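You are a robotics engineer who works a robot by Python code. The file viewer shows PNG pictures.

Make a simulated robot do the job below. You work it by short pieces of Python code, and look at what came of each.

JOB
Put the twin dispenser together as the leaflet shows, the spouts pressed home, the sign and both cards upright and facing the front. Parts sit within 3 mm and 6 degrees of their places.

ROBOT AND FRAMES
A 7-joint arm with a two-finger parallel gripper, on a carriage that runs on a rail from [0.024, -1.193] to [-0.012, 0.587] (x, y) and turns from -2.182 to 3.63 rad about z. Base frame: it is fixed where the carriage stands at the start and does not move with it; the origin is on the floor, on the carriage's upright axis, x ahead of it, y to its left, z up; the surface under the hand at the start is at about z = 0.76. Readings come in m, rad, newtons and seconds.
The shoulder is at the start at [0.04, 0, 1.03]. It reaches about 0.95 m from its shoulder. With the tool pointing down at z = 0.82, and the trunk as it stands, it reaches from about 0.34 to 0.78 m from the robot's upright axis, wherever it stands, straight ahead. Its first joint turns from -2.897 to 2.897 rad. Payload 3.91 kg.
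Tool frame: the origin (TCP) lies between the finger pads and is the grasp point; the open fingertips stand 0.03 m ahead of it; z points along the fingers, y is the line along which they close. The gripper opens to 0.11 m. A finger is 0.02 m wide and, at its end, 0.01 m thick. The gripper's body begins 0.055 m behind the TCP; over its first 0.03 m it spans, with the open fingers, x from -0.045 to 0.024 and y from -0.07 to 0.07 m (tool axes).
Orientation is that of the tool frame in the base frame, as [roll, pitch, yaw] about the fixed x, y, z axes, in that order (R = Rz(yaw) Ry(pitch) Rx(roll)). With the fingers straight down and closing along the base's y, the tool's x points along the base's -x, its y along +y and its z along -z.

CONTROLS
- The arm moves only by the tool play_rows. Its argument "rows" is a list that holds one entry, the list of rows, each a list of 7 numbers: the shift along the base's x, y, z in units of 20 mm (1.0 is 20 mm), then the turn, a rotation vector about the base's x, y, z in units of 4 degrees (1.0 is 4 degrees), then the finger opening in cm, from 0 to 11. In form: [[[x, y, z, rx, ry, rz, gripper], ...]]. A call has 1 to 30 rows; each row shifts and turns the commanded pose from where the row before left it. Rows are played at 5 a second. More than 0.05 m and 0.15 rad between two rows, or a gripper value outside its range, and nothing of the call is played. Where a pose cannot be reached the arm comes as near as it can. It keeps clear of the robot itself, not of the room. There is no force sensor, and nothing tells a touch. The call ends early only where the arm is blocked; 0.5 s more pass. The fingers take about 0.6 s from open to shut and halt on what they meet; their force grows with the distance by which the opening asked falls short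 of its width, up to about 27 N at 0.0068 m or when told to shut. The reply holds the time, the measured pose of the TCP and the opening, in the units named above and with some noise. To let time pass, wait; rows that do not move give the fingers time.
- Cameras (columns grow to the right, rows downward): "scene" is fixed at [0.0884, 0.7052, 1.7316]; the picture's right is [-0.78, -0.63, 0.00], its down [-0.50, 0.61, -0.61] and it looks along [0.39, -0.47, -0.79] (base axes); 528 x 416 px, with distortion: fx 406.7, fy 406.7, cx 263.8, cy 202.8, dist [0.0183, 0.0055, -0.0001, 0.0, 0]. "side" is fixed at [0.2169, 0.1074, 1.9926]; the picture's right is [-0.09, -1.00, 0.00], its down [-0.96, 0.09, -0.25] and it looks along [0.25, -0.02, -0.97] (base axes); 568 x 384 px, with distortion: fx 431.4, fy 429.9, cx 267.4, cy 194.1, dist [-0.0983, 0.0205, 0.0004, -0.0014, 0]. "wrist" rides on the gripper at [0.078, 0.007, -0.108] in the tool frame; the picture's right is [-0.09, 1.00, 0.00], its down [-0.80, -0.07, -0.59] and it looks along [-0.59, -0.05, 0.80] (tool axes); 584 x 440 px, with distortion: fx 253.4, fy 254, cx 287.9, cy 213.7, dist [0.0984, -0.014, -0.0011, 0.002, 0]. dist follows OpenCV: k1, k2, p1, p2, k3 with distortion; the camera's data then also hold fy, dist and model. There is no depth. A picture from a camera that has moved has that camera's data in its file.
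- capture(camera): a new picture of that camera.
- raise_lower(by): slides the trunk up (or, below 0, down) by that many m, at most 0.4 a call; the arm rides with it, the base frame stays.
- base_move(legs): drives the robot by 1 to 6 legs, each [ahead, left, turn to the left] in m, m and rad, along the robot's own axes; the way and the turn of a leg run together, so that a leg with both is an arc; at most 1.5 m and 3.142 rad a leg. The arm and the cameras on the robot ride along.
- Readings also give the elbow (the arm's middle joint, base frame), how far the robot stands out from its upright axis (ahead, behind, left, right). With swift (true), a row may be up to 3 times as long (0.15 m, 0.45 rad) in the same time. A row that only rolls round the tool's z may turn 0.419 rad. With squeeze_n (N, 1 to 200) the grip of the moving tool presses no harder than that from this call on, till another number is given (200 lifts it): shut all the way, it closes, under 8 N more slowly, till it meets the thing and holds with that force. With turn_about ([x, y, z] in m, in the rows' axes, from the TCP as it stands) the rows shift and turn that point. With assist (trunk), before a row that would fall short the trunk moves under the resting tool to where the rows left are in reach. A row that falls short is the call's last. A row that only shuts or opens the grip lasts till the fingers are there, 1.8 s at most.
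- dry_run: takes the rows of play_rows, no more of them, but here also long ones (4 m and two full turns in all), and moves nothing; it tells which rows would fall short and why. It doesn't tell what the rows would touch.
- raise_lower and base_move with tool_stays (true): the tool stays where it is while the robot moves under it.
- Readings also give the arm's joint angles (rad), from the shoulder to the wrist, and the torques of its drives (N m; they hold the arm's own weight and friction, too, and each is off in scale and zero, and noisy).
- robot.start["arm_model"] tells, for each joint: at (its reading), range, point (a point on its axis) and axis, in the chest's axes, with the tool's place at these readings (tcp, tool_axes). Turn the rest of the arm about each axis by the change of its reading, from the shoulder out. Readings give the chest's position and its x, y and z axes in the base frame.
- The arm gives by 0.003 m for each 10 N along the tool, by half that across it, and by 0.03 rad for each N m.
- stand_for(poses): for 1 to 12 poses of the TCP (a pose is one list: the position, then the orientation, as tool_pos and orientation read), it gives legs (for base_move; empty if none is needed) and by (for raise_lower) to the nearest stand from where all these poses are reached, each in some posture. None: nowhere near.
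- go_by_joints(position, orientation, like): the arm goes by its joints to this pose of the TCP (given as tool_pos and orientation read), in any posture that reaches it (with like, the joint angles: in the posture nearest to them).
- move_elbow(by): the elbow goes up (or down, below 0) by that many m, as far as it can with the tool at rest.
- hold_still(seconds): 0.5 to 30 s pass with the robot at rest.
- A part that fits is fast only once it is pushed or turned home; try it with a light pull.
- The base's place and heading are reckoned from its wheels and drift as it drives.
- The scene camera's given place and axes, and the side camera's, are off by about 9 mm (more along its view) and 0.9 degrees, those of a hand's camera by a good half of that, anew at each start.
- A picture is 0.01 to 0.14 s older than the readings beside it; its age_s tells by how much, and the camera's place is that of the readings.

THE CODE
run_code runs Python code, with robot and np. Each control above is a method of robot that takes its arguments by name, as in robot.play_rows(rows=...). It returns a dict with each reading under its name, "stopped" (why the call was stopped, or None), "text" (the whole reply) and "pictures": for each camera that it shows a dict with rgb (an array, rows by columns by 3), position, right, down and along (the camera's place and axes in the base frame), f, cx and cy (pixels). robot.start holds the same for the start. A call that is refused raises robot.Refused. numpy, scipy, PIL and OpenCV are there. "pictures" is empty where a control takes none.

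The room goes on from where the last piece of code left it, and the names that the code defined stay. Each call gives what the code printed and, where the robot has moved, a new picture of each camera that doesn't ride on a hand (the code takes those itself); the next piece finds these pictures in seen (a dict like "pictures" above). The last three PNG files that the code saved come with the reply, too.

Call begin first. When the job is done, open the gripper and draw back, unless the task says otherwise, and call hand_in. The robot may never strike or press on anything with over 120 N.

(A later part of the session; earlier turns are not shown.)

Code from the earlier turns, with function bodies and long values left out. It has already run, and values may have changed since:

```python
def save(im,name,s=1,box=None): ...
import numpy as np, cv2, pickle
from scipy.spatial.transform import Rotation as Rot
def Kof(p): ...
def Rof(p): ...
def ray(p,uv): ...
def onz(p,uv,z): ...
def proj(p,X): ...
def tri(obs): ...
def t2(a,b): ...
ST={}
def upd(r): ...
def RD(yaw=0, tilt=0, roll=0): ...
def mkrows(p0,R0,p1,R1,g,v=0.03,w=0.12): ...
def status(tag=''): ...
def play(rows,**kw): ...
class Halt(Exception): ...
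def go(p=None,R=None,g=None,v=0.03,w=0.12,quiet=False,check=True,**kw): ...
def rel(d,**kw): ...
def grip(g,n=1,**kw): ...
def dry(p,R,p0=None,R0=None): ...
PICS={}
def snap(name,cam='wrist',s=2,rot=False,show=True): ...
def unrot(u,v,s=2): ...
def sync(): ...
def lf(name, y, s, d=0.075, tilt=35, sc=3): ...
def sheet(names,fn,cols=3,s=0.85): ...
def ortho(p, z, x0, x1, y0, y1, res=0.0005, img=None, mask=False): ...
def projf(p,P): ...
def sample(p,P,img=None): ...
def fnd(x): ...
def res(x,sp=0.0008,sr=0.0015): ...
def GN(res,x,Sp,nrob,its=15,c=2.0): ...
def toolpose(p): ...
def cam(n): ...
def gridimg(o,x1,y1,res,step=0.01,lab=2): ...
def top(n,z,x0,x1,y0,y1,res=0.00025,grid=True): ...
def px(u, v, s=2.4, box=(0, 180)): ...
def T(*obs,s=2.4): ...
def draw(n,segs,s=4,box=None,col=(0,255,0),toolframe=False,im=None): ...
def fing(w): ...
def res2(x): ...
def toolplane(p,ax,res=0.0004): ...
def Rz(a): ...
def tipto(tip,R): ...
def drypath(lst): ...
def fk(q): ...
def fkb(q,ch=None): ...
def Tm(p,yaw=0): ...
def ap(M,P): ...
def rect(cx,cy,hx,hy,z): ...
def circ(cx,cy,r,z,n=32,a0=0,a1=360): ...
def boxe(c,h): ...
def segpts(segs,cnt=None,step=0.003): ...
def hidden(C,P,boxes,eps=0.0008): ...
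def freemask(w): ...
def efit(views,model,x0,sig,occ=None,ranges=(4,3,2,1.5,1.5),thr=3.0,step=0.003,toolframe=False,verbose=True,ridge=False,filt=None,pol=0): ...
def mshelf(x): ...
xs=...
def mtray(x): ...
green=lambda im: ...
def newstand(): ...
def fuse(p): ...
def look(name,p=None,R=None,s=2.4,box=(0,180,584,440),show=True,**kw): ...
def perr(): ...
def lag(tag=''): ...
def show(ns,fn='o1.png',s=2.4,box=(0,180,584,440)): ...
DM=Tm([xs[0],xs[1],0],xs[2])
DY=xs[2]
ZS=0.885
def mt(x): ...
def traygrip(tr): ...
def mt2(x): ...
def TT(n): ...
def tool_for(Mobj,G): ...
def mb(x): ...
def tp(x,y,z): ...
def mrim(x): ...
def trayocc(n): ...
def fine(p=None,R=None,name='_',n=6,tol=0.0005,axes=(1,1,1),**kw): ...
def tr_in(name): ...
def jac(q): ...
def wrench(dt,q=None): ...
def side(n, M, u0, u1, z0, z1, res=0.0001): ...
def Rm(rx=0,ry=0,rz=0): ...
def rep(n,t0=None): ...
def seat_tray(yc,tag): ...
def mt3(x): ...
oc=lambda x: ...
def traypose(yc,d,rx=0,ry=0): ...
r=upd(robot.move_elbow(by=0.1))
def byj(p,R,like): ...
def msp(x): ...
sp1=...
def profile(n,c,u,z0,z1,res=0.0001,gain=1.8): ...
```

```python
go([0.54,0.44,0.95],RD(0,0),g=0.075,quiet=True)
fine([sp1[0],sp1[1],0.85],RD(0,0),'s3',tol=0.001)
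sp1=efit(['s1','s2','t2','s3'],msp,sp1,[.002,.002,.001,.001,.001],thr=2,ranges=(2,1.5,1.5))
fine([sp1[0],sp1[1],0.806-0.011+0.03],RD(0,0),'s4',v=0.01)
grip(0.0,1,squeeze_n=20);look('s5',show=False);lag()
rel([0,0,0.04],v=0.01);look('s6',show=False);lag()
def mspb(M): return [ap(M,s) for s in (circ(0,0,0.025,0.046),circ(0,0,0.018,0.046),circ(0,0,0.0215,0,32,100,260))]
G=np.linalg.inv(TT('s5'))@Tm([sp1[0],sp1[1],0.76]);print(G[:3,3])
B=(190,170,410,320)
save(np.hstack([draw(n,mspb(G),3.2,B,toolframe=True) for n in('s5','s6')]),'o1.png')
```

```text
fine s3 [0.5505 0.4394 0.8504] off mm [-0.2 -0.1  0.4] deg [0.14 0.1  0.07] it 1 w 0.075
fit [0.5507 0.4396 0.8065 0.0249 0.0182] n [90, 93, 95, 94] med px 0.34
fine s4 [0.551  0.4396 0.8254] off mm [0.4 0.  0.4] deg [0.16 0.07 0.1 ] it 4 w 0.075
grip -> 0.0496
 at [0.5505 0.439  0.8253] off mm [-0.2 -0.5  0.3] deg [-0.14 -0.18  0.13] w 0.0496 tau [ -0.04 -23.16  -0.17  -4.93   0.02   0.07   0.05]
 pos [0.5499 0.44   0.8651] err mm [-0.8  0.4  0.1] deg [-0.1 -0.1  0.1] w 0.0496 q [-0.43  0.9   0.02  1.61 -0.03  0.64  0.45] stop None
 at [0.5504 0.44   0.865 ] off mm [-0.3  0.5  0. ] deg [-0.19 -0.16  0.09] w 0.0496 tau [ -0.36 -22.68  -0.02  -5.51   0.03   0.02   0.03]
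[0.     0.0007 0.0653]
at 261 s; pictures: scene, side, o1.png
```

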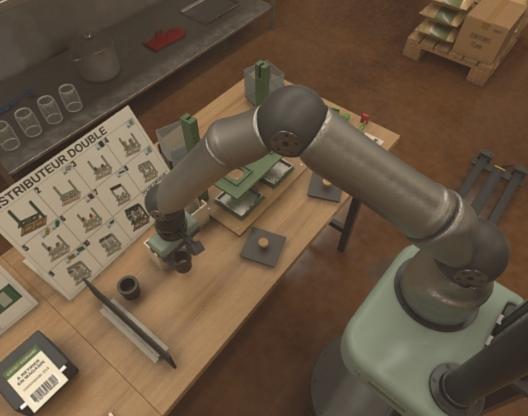

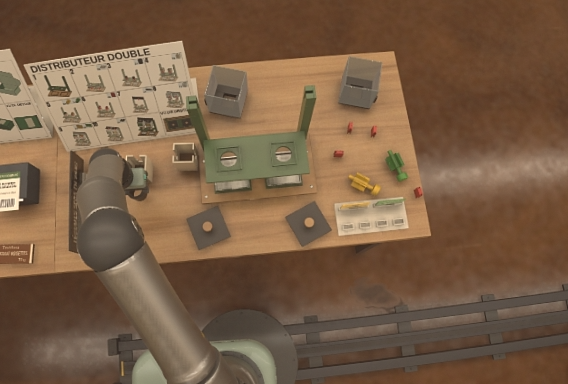

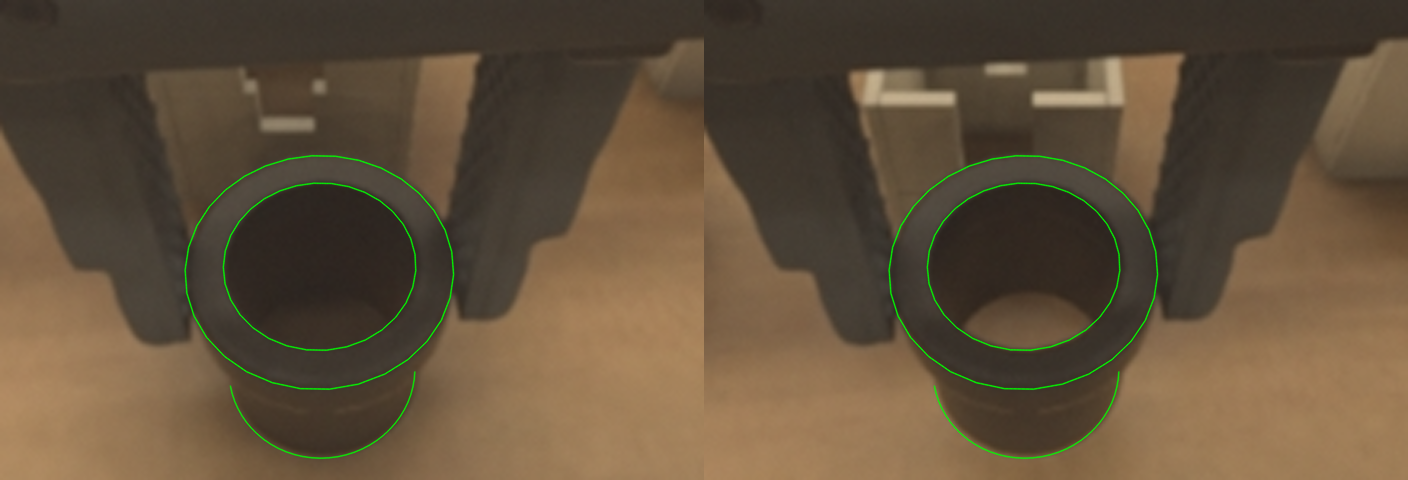

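```python
def Gstd(z,x=0,y=0):
    M=np.eye(4);M[:3,:3]=np.diag([-1.,1,-1]);M[:3,3]=[x,y,z];return M
G=Gstd(0.0653,0.0,0.0002)
def place(d,rx=0,ry=0,rz=0,piv=(0,0,0)): return tool_for(DM@Tm(np.array(d,float)+piv)@Rm(rx,ry,rz)@Tm(-np.array(piv,float)),G)
go([0.55,0.44,1.0],quiet=True);go([0.56,0.1,1.0],quiet=True)
look('s7',*place([0,-0.075,ZS+0.03]),show=False)
fine(*place([0,-0.075,ZS+0.003]),'s8',v=0.01,tol=0.0004);t0=ST['tau'].copy();rep('s8')
def mD(x): return mshelf([*x,0.075,0.0222,-0.0616,0.0619,0.1398])
def hov(n,segs,s=5,B=(220,190,370,330)):
    im=draw(n,segs[0],s,B)
    for sg,col in zip(segs[1:],((255,0,0),(0,200,255))): im=draw(n,sg,s,B,col=col,im=im)
    return np.hstack([np.clip(draw(n,[],s,B)*1.5,0,255).astype(np.uint8),im])
save(np.vstack([hov(n,[mD(xs[:4]),mspb(TT(n)@G)]) for n in('s7','s8')]),'o1.png')
```

```text
fine s8 [0.6089 0.0243 0.9531] off mm [-0.2  0.2 -0.2] deg [-0.01  0.07  0.03] it 5 w 0.0496
s8 [ -0.3 -74.8 887.8] [-0.01  0.07  0.03] F
at 275 s; pictures: scene, side, o1.png
```

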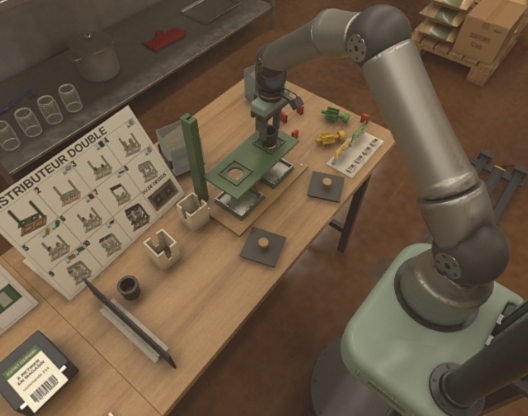

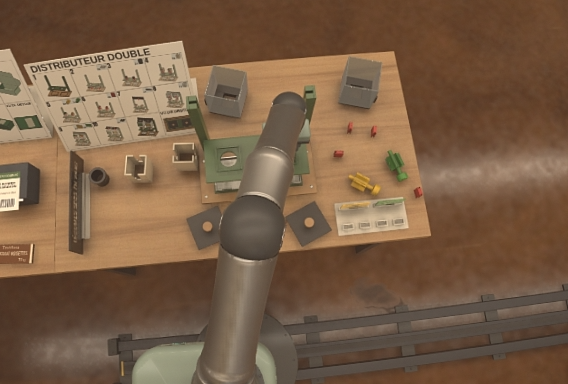

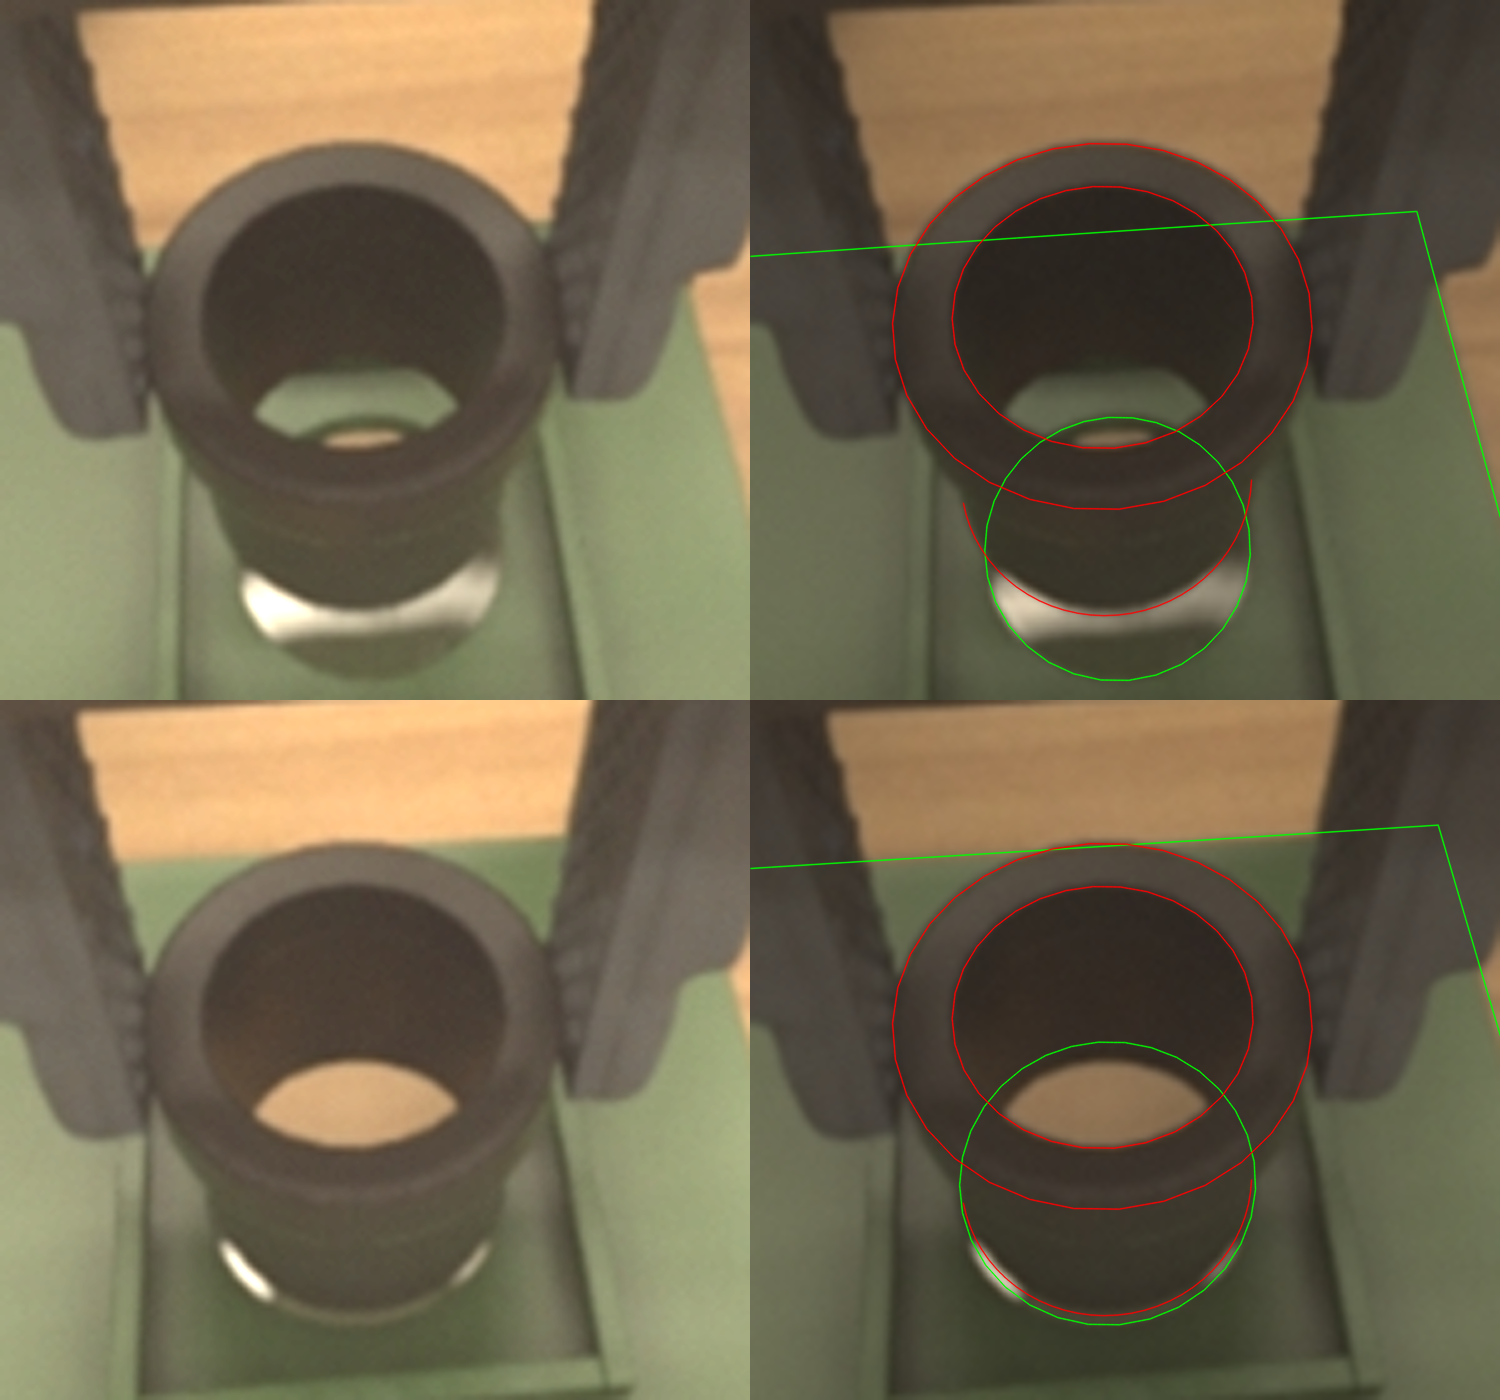

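```python
def descend(poses,t0,fmax=6,lagmax=0.0025,v=0.002,name='d'):
    for i,(p,R) in enumerate(poses):
        look(name,p,R,show=False,v=v);rep(name,t0);F=wrench(ST['tau']-t0);lg=-perr()[0][2]
        if lg>lagmax or F[2]>fmax: print('  contact: lag %.1f mm'%(lg*1000));return False
    return True
ok=descend([place([0,-0.075,ZS+z]) for z in(-0.002,-0.006,-0.012,-0.018,-0.022,-0.025)],t0)
save(hov('d',[mD(xs[:4]),mspb(TT('d')@G)]),'o1.png')
```

```text
d [  0.3 -75.  883.3] [-0.02  0.01 -0.  ] F [ 1.46 -0.1  -0.36  0.13  0.29  0.02]
d [ -0.  -74.7 878.4] [-0.12 -0.13  0.06] F [ 4.74 -0.93 -0.21  0.18  0.64 -0.01]
d [  0.2 -75.8 872.9] [ 0.16 -0.01  0.03] F [2.53 2.59 0.74 0.17 0.41 0.01]
d [ -0.  -75.5 867. ] [0.22 0.06 0.1 ] F [3.19 3.07 1.14 0.17 0.63 0.01]
d [  0.5 -75.4 863.1] [ 0.04 -0.06 -0.03] F [ 2.81 -0.25 -0.39  0.29  0.53  0.03]
d [  0.1 -75.7 861.2] [ 0.03 -0.19  0.  ] F [ 5.66  0.93  0.22  0.2   0.79 -0.01]
at 283 s; pictures: scene, side, o1.png
```

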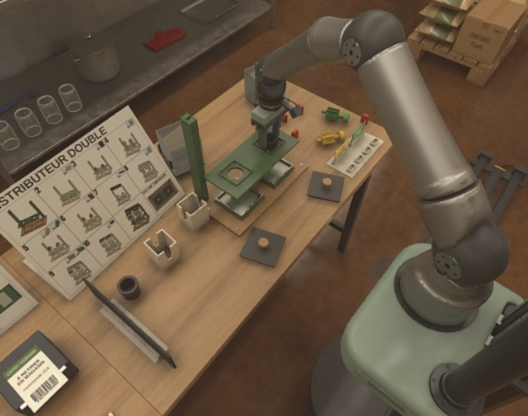

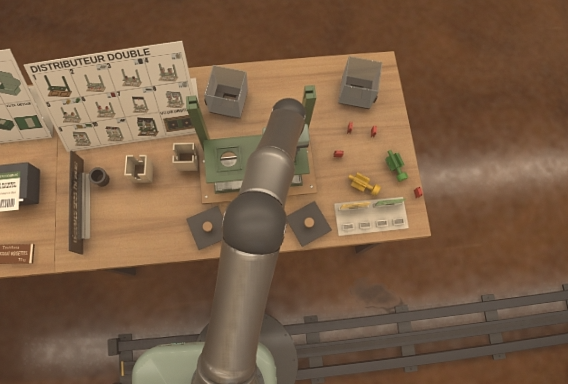

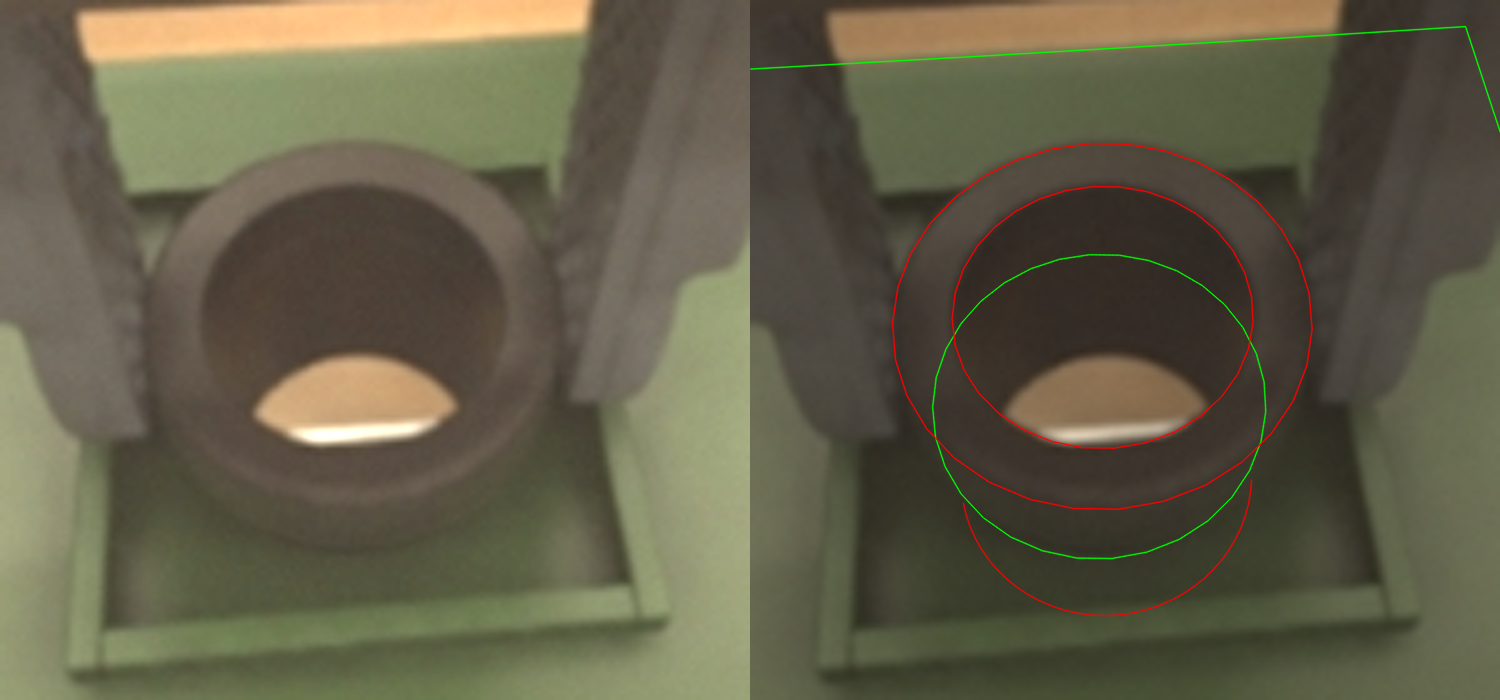

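```python
ok=descend([place([0,-0.075,ZS+z]) for z in(-0.027,-0.0285)],t0)
grip(0.062,3,squeeze_n=200)
look('s9',show=False)
rel([0,0,0.03],v=0.01,quiet=True);look('s10',show=False)
def sptop(views,yc,z0):
    def m(x): return [ap(DM,circ(x[0],x[1],r,x[2],48)) for r in(0.025,0.018)]
    best=None
    for z in z0:
        x=efit(views,m,[0,yc,z],[.0004,.0004,.004],thr=2,ranges=(2,1.5,1.5))
    return x,m
x,m=sptop(['s9','s10'],-0.075,[0.903,0.897,0.900])
save(np.vstack([hov(n,[mD(xs[:4]),m(x)]) for n in('s9','s10')]),'o1.png')
```

```text
d [ -0.3 -75.2 858.7] [ 0.09 -0.21 -0.02] F [ 4.94  1.55  1.    0.2   0.61 -0.  ]
d [ -0.4 -75.6 858.1] [ 0.08 -0.13 -0.05] F [4.86 1.22 0.91 0.31 0.5  0.05]
grip -> 0.0623
fit [ 0.0005 -0.0749  0.8979] n [69, 84] med px 0.4
fit [ 0.0011 -0.0748  0.8962] n [90, 95] med px 0.41
fit [ 0.0011 -0.0748  0.8962] n [89, 94] med px 0.38
at 288 s; pictures: scene, side, o1.png
```

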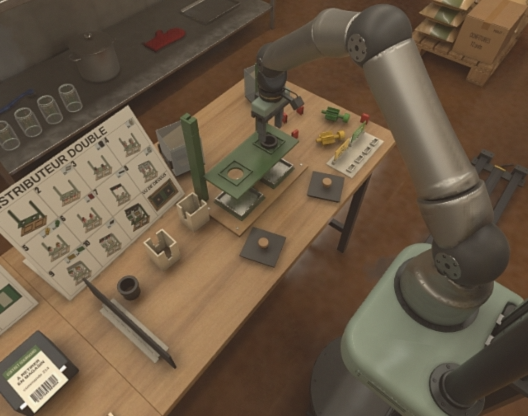

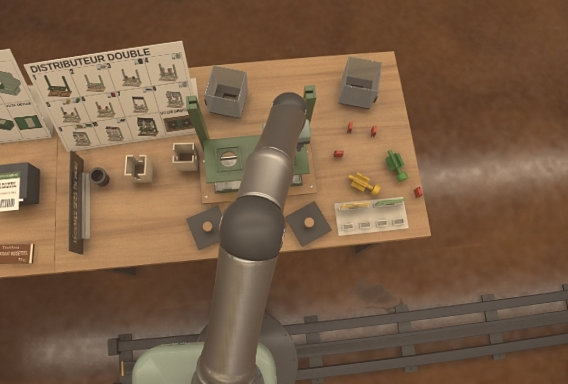

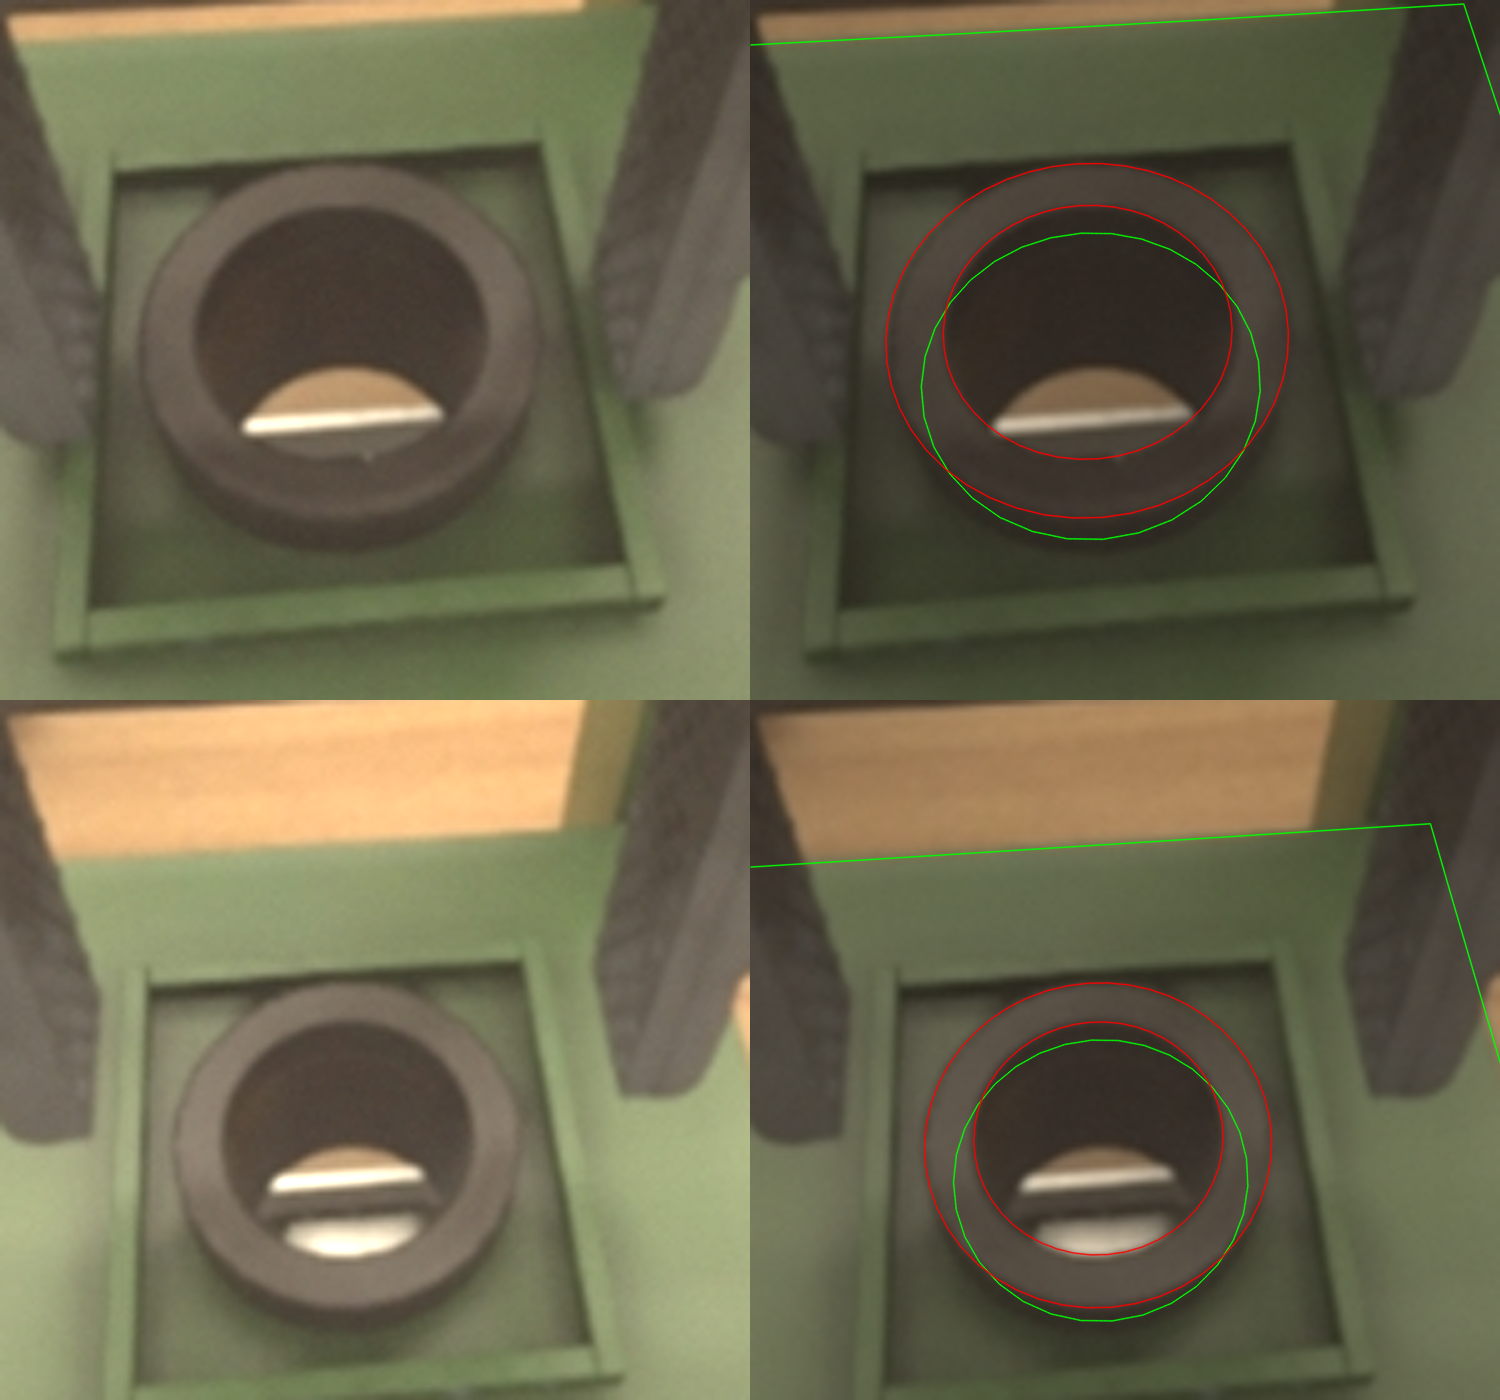

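```python
def press(yc,depths,fmax=45):
    grip(0.034,3)
    fine(ap(DM,[0,yc,0.897+0.03+0.004]),RD(DY),'p0',v=0.005,tol=0.0007);t0=ST['tau'].copy()
    for dz in depths:
        r=go(ap(DM,[0,yc,0.927-dz]),v=0.002,quiet=True,check=False) if 0 else play(mkrows(ST['cp'],ST['cR'],ap(DM,[0,yc,0.927-dz]),ST['cR'],ST['g'],0.002))
        ST['cp']=ap(DM,[0,yc,0.927-dz])
        look('p1',show=False);F=wrench(ST['tau']-t0)
        print('cmd %.1f tip z %.1f'%(dz*1000,(ST['ep'][2]-0.03)*1000),'xy',(-perr()[0][:2]*1000).round(1),'F',F.round(1),ST['w'],r['stopped'])
        if r['stopped'] or F[2]>fmax: break
    return t0
def unpress(yc):
    p=ap(DM,[0,yc,0.945]);play(mkrows(ST['cp'],ST['cR'],p,ST['cR'],ST['g'],0.003));ST['cp']=p;look('p2',show=False);lag('up')
t0=press(-0.075,[0,0.002,0.004,0.006,0.008,0.010,0.012,0.014])
unpress(-0.075)
```

```text
grip -> 0.0334
fine p0 [0.6095 0.0245 0.9315] off mm [0.4 0.2 0.5] deg [-0.09  0.08 -0.07] it 1 w 0.0334
cmd 0.0 tip z 896.2 xy [0.1 0.6] F [ 0.7  0.2 -0.6 -0.   0.1  0. ] 0.0334 None
cmd 2.0 tip z 896.4 xy [0.3 0.2] F [-0.5 -0.   2.4  0.   0.   0.1] 0.0334 None
cmd 4.0 tip z 895.9 xy [ 0.8 -0.1] F [-2.   1.5  7.9  0.   0.2  0. ] 0.0334 None
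cmd 6.0 tip z 896.0 xy [0.8 0.1] F [-1.3  0.6 10.1  0.   0.1  0. ] 0.0334 None
cmd 8.0 tip z 896.0 xy [1.1 0.4] F [-2.6  1.1 15.8 -0.1  0.1  0. ] 0.0334 None
cmd 10.0 tip z 896.0 xy [1.1 0.3] F [-3.3  0.7 17.8  0.   0.   0. ] 0.0334 None
cmd 12.0 tip z 895.4 xy [0.9 0.3] F [-3.5  0.5 19.7  0.2  0.1  0.1] 0.0334 None
cmd 14.0 tip z 895.9 xy [0.8 0.4] F [-4.2  0.1 25.5  0.  -0.1  0.1] 0.0334 None
up at [0.6085 0.0256 0.946 ] off mm [-0.6  1.3  1. ] deg [-0.04  0.05 -0.05] w 0.0334 tau [ -0.36 -22.54  -0.39  -6.34   0.04   0.05   0.08]
at 302 s; pictures: scene, side
```

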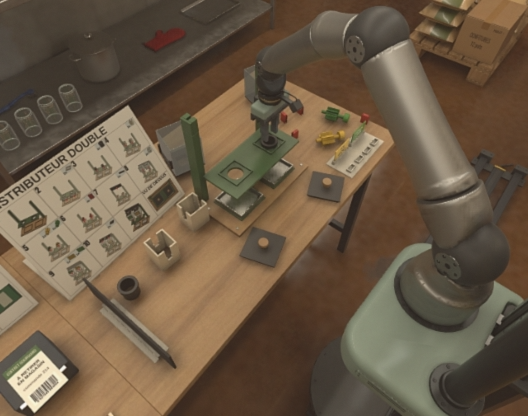

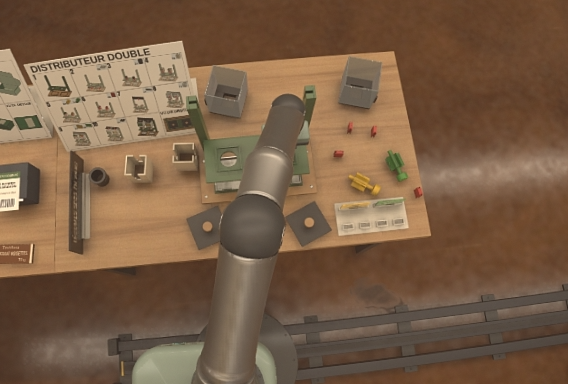

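```python
def pulltest(yc,sq=8):
    grip(0.06,3)
    fine(ap(DM,[0,yc,0.8918+0.03]),RD(DY),'q0',v=0.005,tol=0.0006)
    grip(0.0,1,squeeze_n=sq);look('q1',show=False);t0=ST['tau'].copy();lag()
    for dz in (0.0015,0.003):
        look('q2',ap(DM,[0,yc,0.9218+dz]),show=False,v=0.002);print(dz,'rise mm',((ST['ep']-PICS['q1']['TP'])*1000).round(1),wrench(ST['tau']-t0).round(1),ST['w'])
    save(np.vstack([hov(n,[mD(xs[:4]),[ap(DM,circ(0.0005,yc,r,0.896,48)) for r in(0.025,0.018)]]) for n in('q1','q2')]),'o1.png')
    look('q3',ap(DM,[0,yc,0.9218]),show=False,v=0.002)
    grip(0.06,3,squeeze_n=200)
pulltest(-0.075)
```

```text
grip -> 0.0593
fine q0 [0.6088 0.0243 0.921 ] off mm [-0.3  0.  -0.8] deg [-0.08  0.06 -0.01] it 5 w 0.0593
grip -> 0.0501
 at [0.6084 0.0245 0.9224] off mm [-0.7  0.2  0.6] deg [-0.12  0.01 -0.03] w 0.0499 tau [ -0.4  -22.96   0.07  -6.15   0.09   0.08   0.04]
0.0015 rise mm [0.4 0.3 1.8] [-0.1 -0.7 -0.8 -0.   0.1 -0. ] 0.0498
0.003 rise mm [0.8 0.  3.5] [ 0.5 -0.1 -0.4  0.1  0.1 -0. ] 0.0498
grip -> 0.0597
at 316 s; pictures: scene, side, o1.png
```

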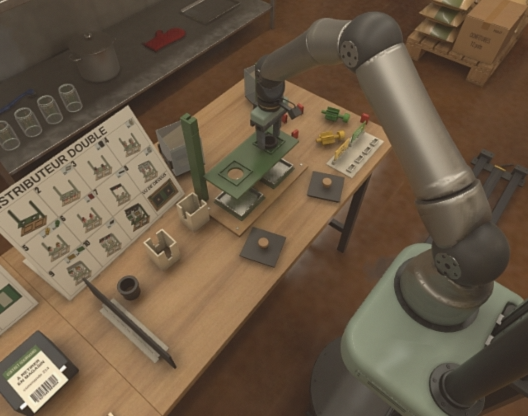

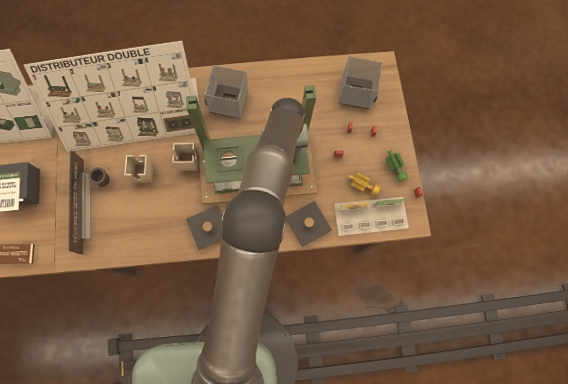

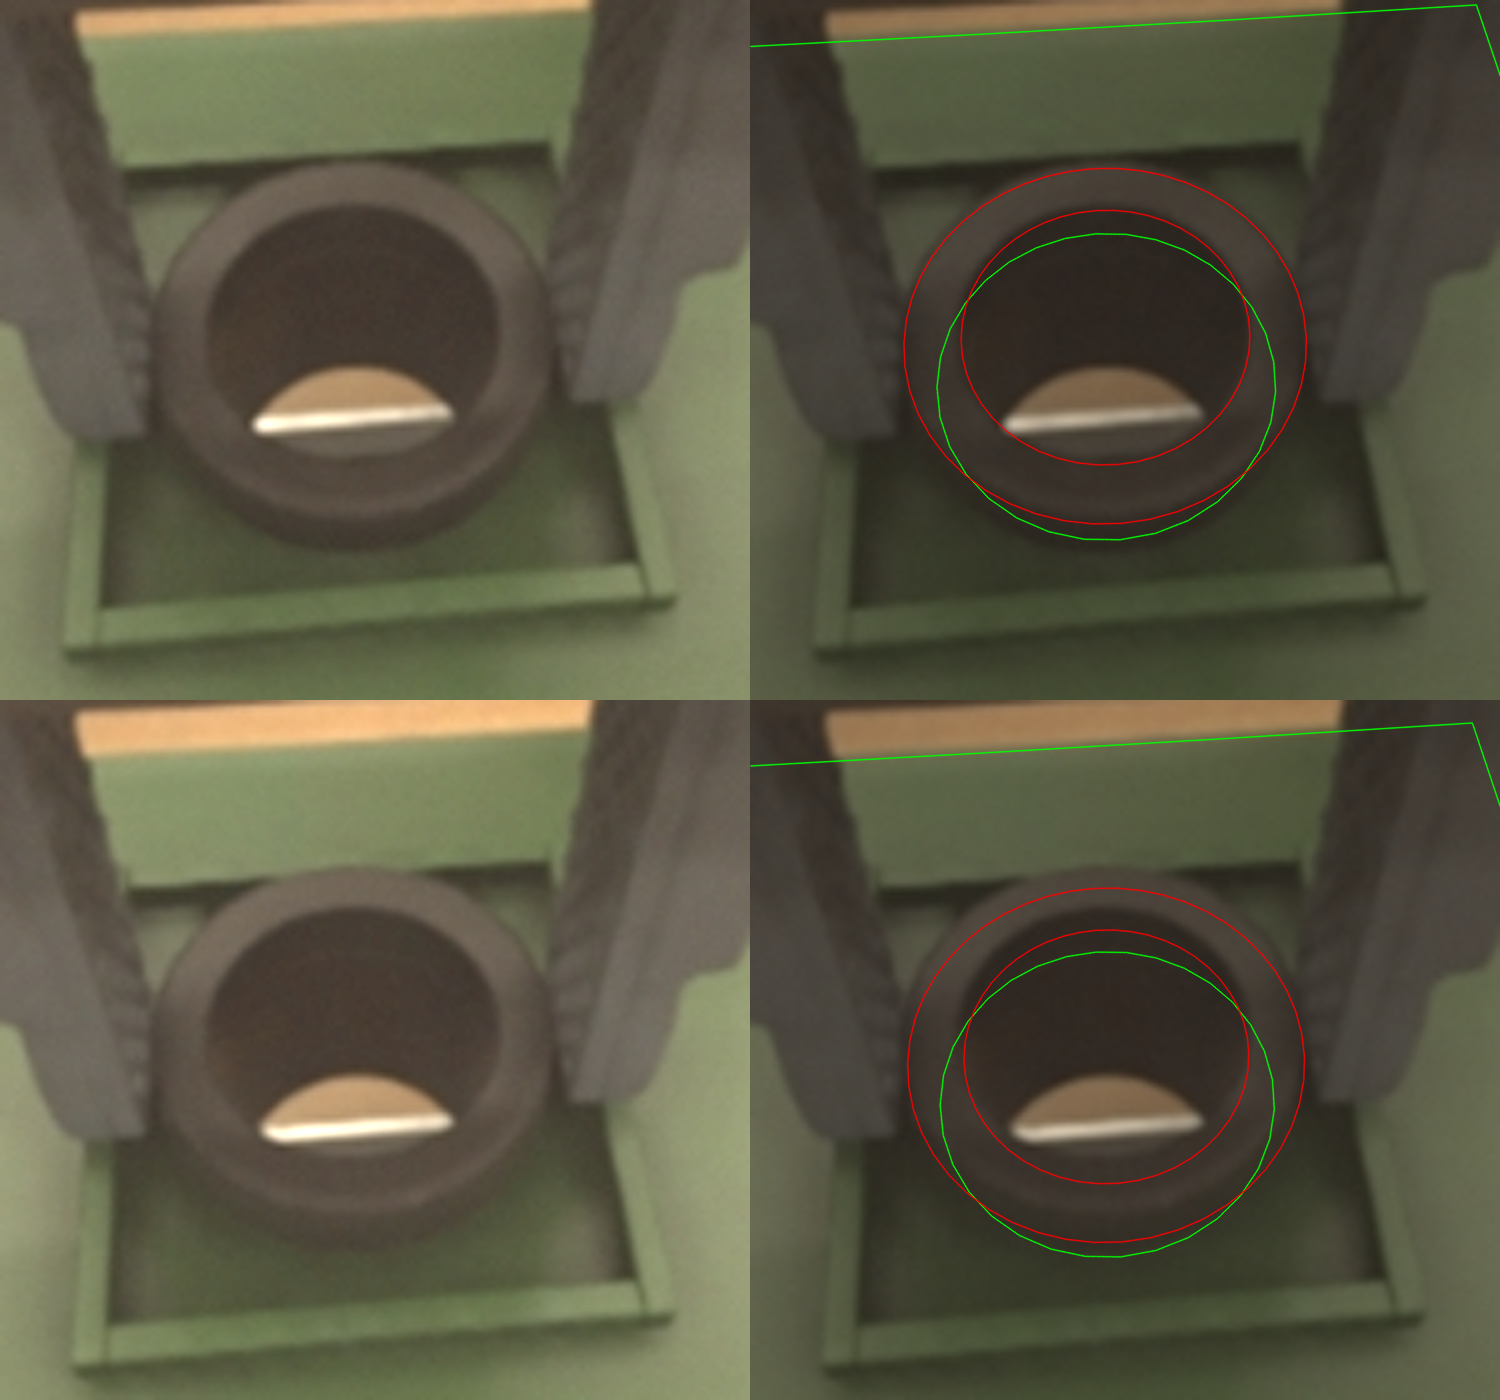

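```python
rel([0,0,0.03],v=0.01,quiet=True)
look('q4',ap(DM,[-0.06,-0.075,0.945]),RD(DY,45),show=False,g=0.11)
look('q5',ap(DM,[-0.085,-0.075,0.915]),RD(DY,50),show=False)
c=ap(DM,[0,-0.075,0])
save(np.vstack([profile(n,c,0.06,0.84,0.91) for n in('q4','q5')]),'o1.png')
show(['q5'],'o2.png')
```

```text
at 321 s; pictures: scene, side, o1.png, o2.png
```

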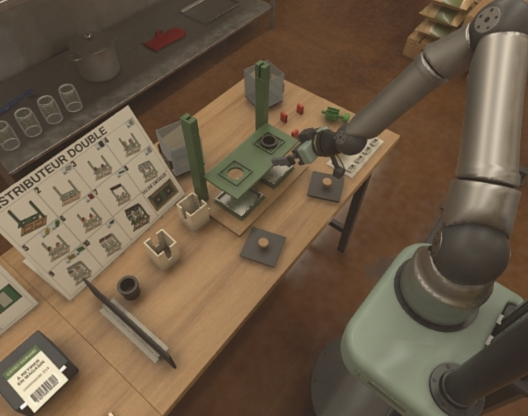

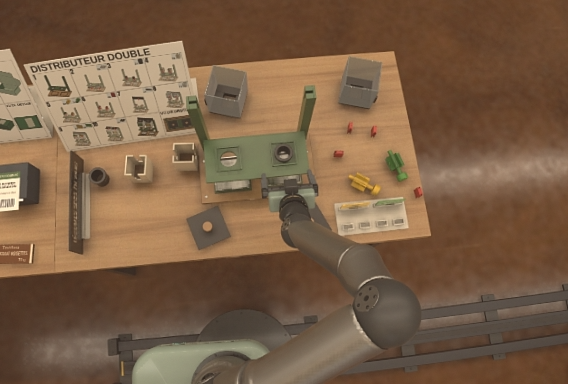

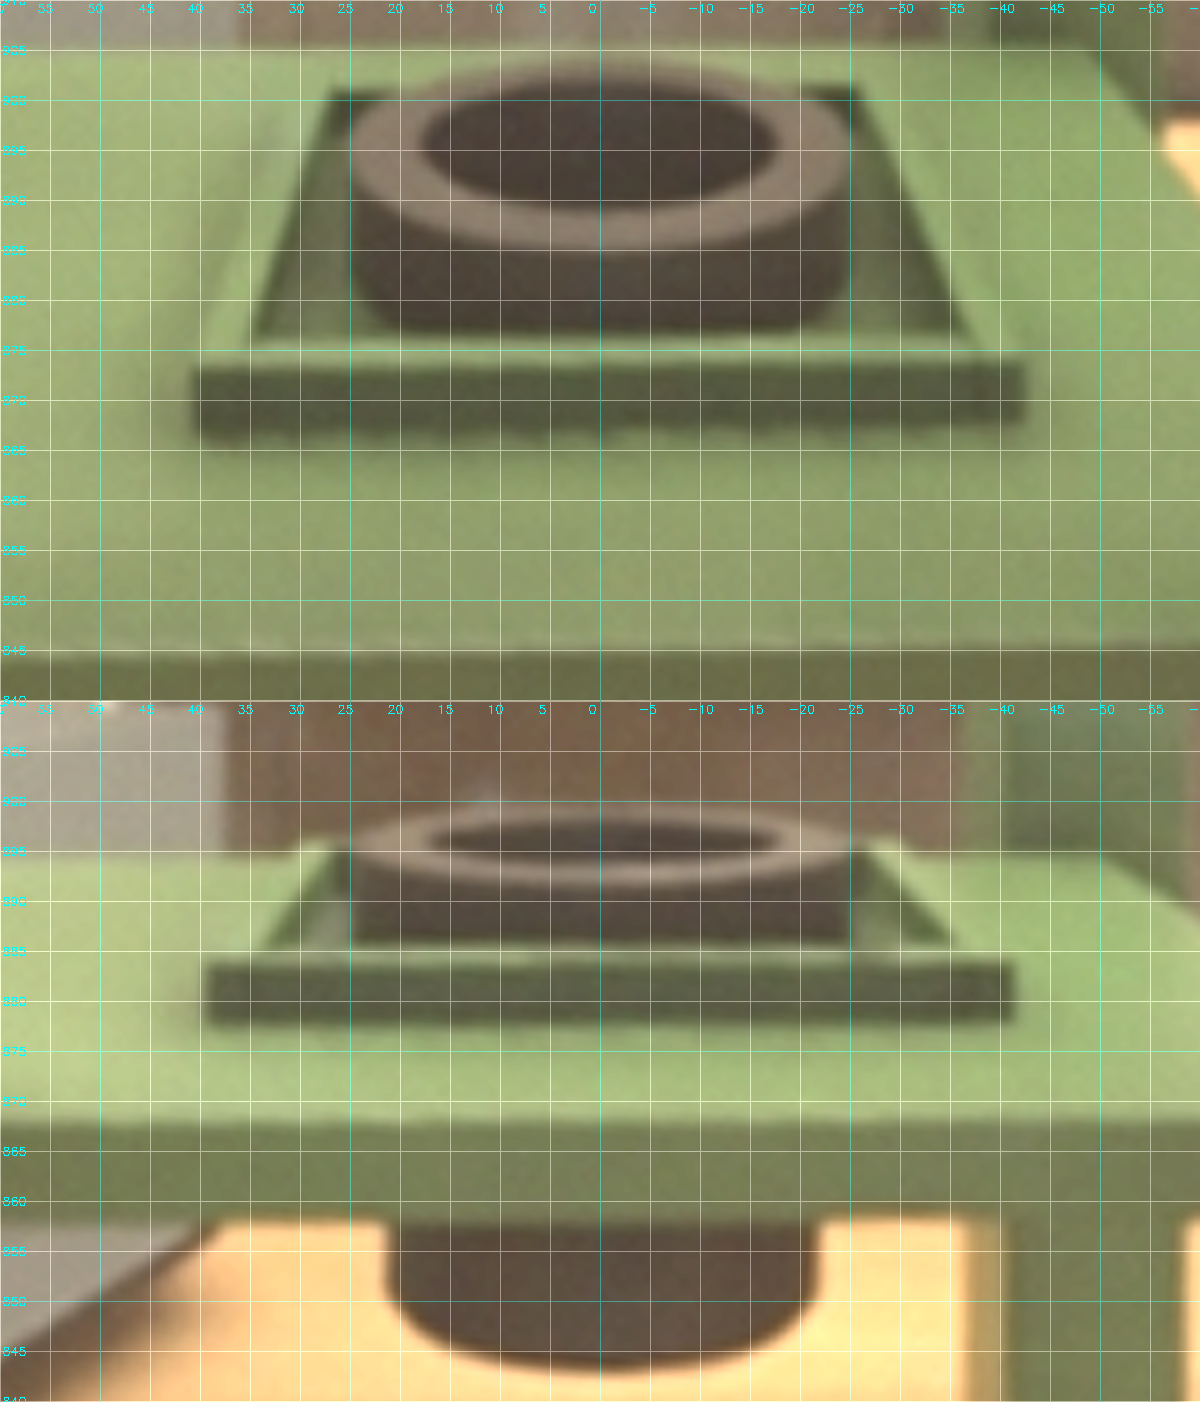

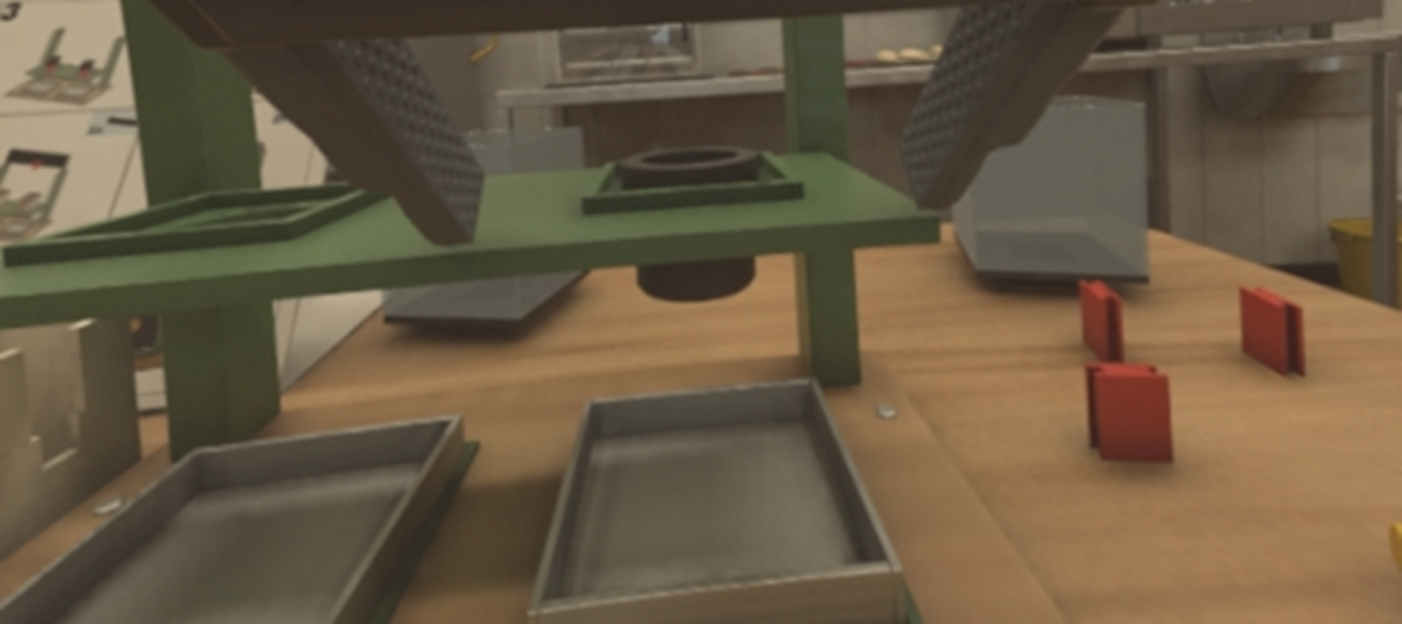

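```python
go(ap(DM,[-0.06,-0.075,0.96]),RD(DY,35),quiet=True)
go(ap(DM,[0,-0.075,0.95]),RD(DY))
t0=press(-0.075,[0.002,0.008,0.014,0.016,0.018,0.020,0.022],fmax=50)
unpress(-0.075)
```

```text
pos [0.6087 0.0261 0.9518] err mm [-0.4  1.8  1.8] deg [-0.3 -0.1  0.1] w 0.1096 q [ 0.26  0.81 -0.04  1.47  0.03  0.85 -0.34] stop None
grip -> 0.0339
fine p0 [0.6085 0.0243 0.9308] off mm [-0.6  0.  -0.2] deg [0.19 0.07 0.07] it 2 w 0.0339
cmd 2.0 tip z 896.1 xy [-0.6  0.4] F [-1.8  0.5  2.8  0.1 -0.   0. ] 0.0338 None
cmd 8.0 tip z 895.8 xy [-0.3  0.3] F [-3.1  1.  15.8  0.   0.1 -0. ] 0.0338 None
cmd 14.0 tip z 895.5 xy [-0.3  0.1] F [-2.9  1.6 25.9 -0.  -0.2  0. ] 0.0338 None
cmd 16.0 tip z 895.8 xy [-0.   0.1] F [-5.8  3.1 29.5 -0.1 -0.3 -0. ] 0.0338 None
cmd 18.0 tip z 895.5 xy [-0.1  0.1] F [-5.9  3.4 33.3 -0.1 -0.1 -0. ] 0.0338 None
cmd 20.0 tip z 895.8 xy [0.3 0.1] F [-7.5  3.7 38.   0.  -0.3  0. ] 0.0338 None
cmd 22.0 tip z 895.8 xy [0.2 0.1] F [-9.1  4.2 39.8 -0.1 -0.5  0. ] 0.0338 None
up at [0.6066 0.0242 0.9452] off mm [-2.5 -0.1  0.2] deg [0.16 0.04 0.15] w 0.0339 tau [ -0.16 -22.48  -0.59  -6.48  -0.01   0.     0.05]
at 340 s; pictures: scene, side
```

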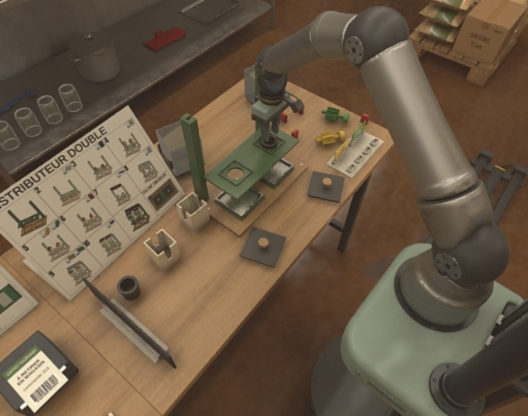

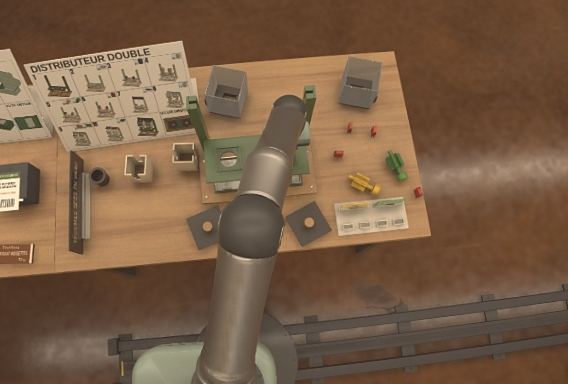

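```python
pulltest(-0.075)
```

```text
grip -> 0.0599
fine q0 [0.6088 0.0244 0.9215] off mm [-0.3  0.1 -0.3] deg [0.24 0.03 0.11] it 4 w 0.0599
grip -> 0.0498
 at [0.6085 0.0247 0.9214] off mm [-0.6  0.4 -0.4] deg [-0.13 -0.25 -0.02] w 0.0498 tau [ -0.66 -23.03  -0.04  -6.2    0.11   0.14   0.07]
0.0015 rise mm [0. 0. 0.] [-0.6  0.7 -2.2 -0.  -0.1 -0. ] 0.0498
0.003 rise mm [ 1.4 -0.2  3.3] [ 3.1  0.  -0.1  0.2  0.6 -0. ] 0.0498
grip -> 0.0603
at 353 s; pictures: scene, side, o1.png
```

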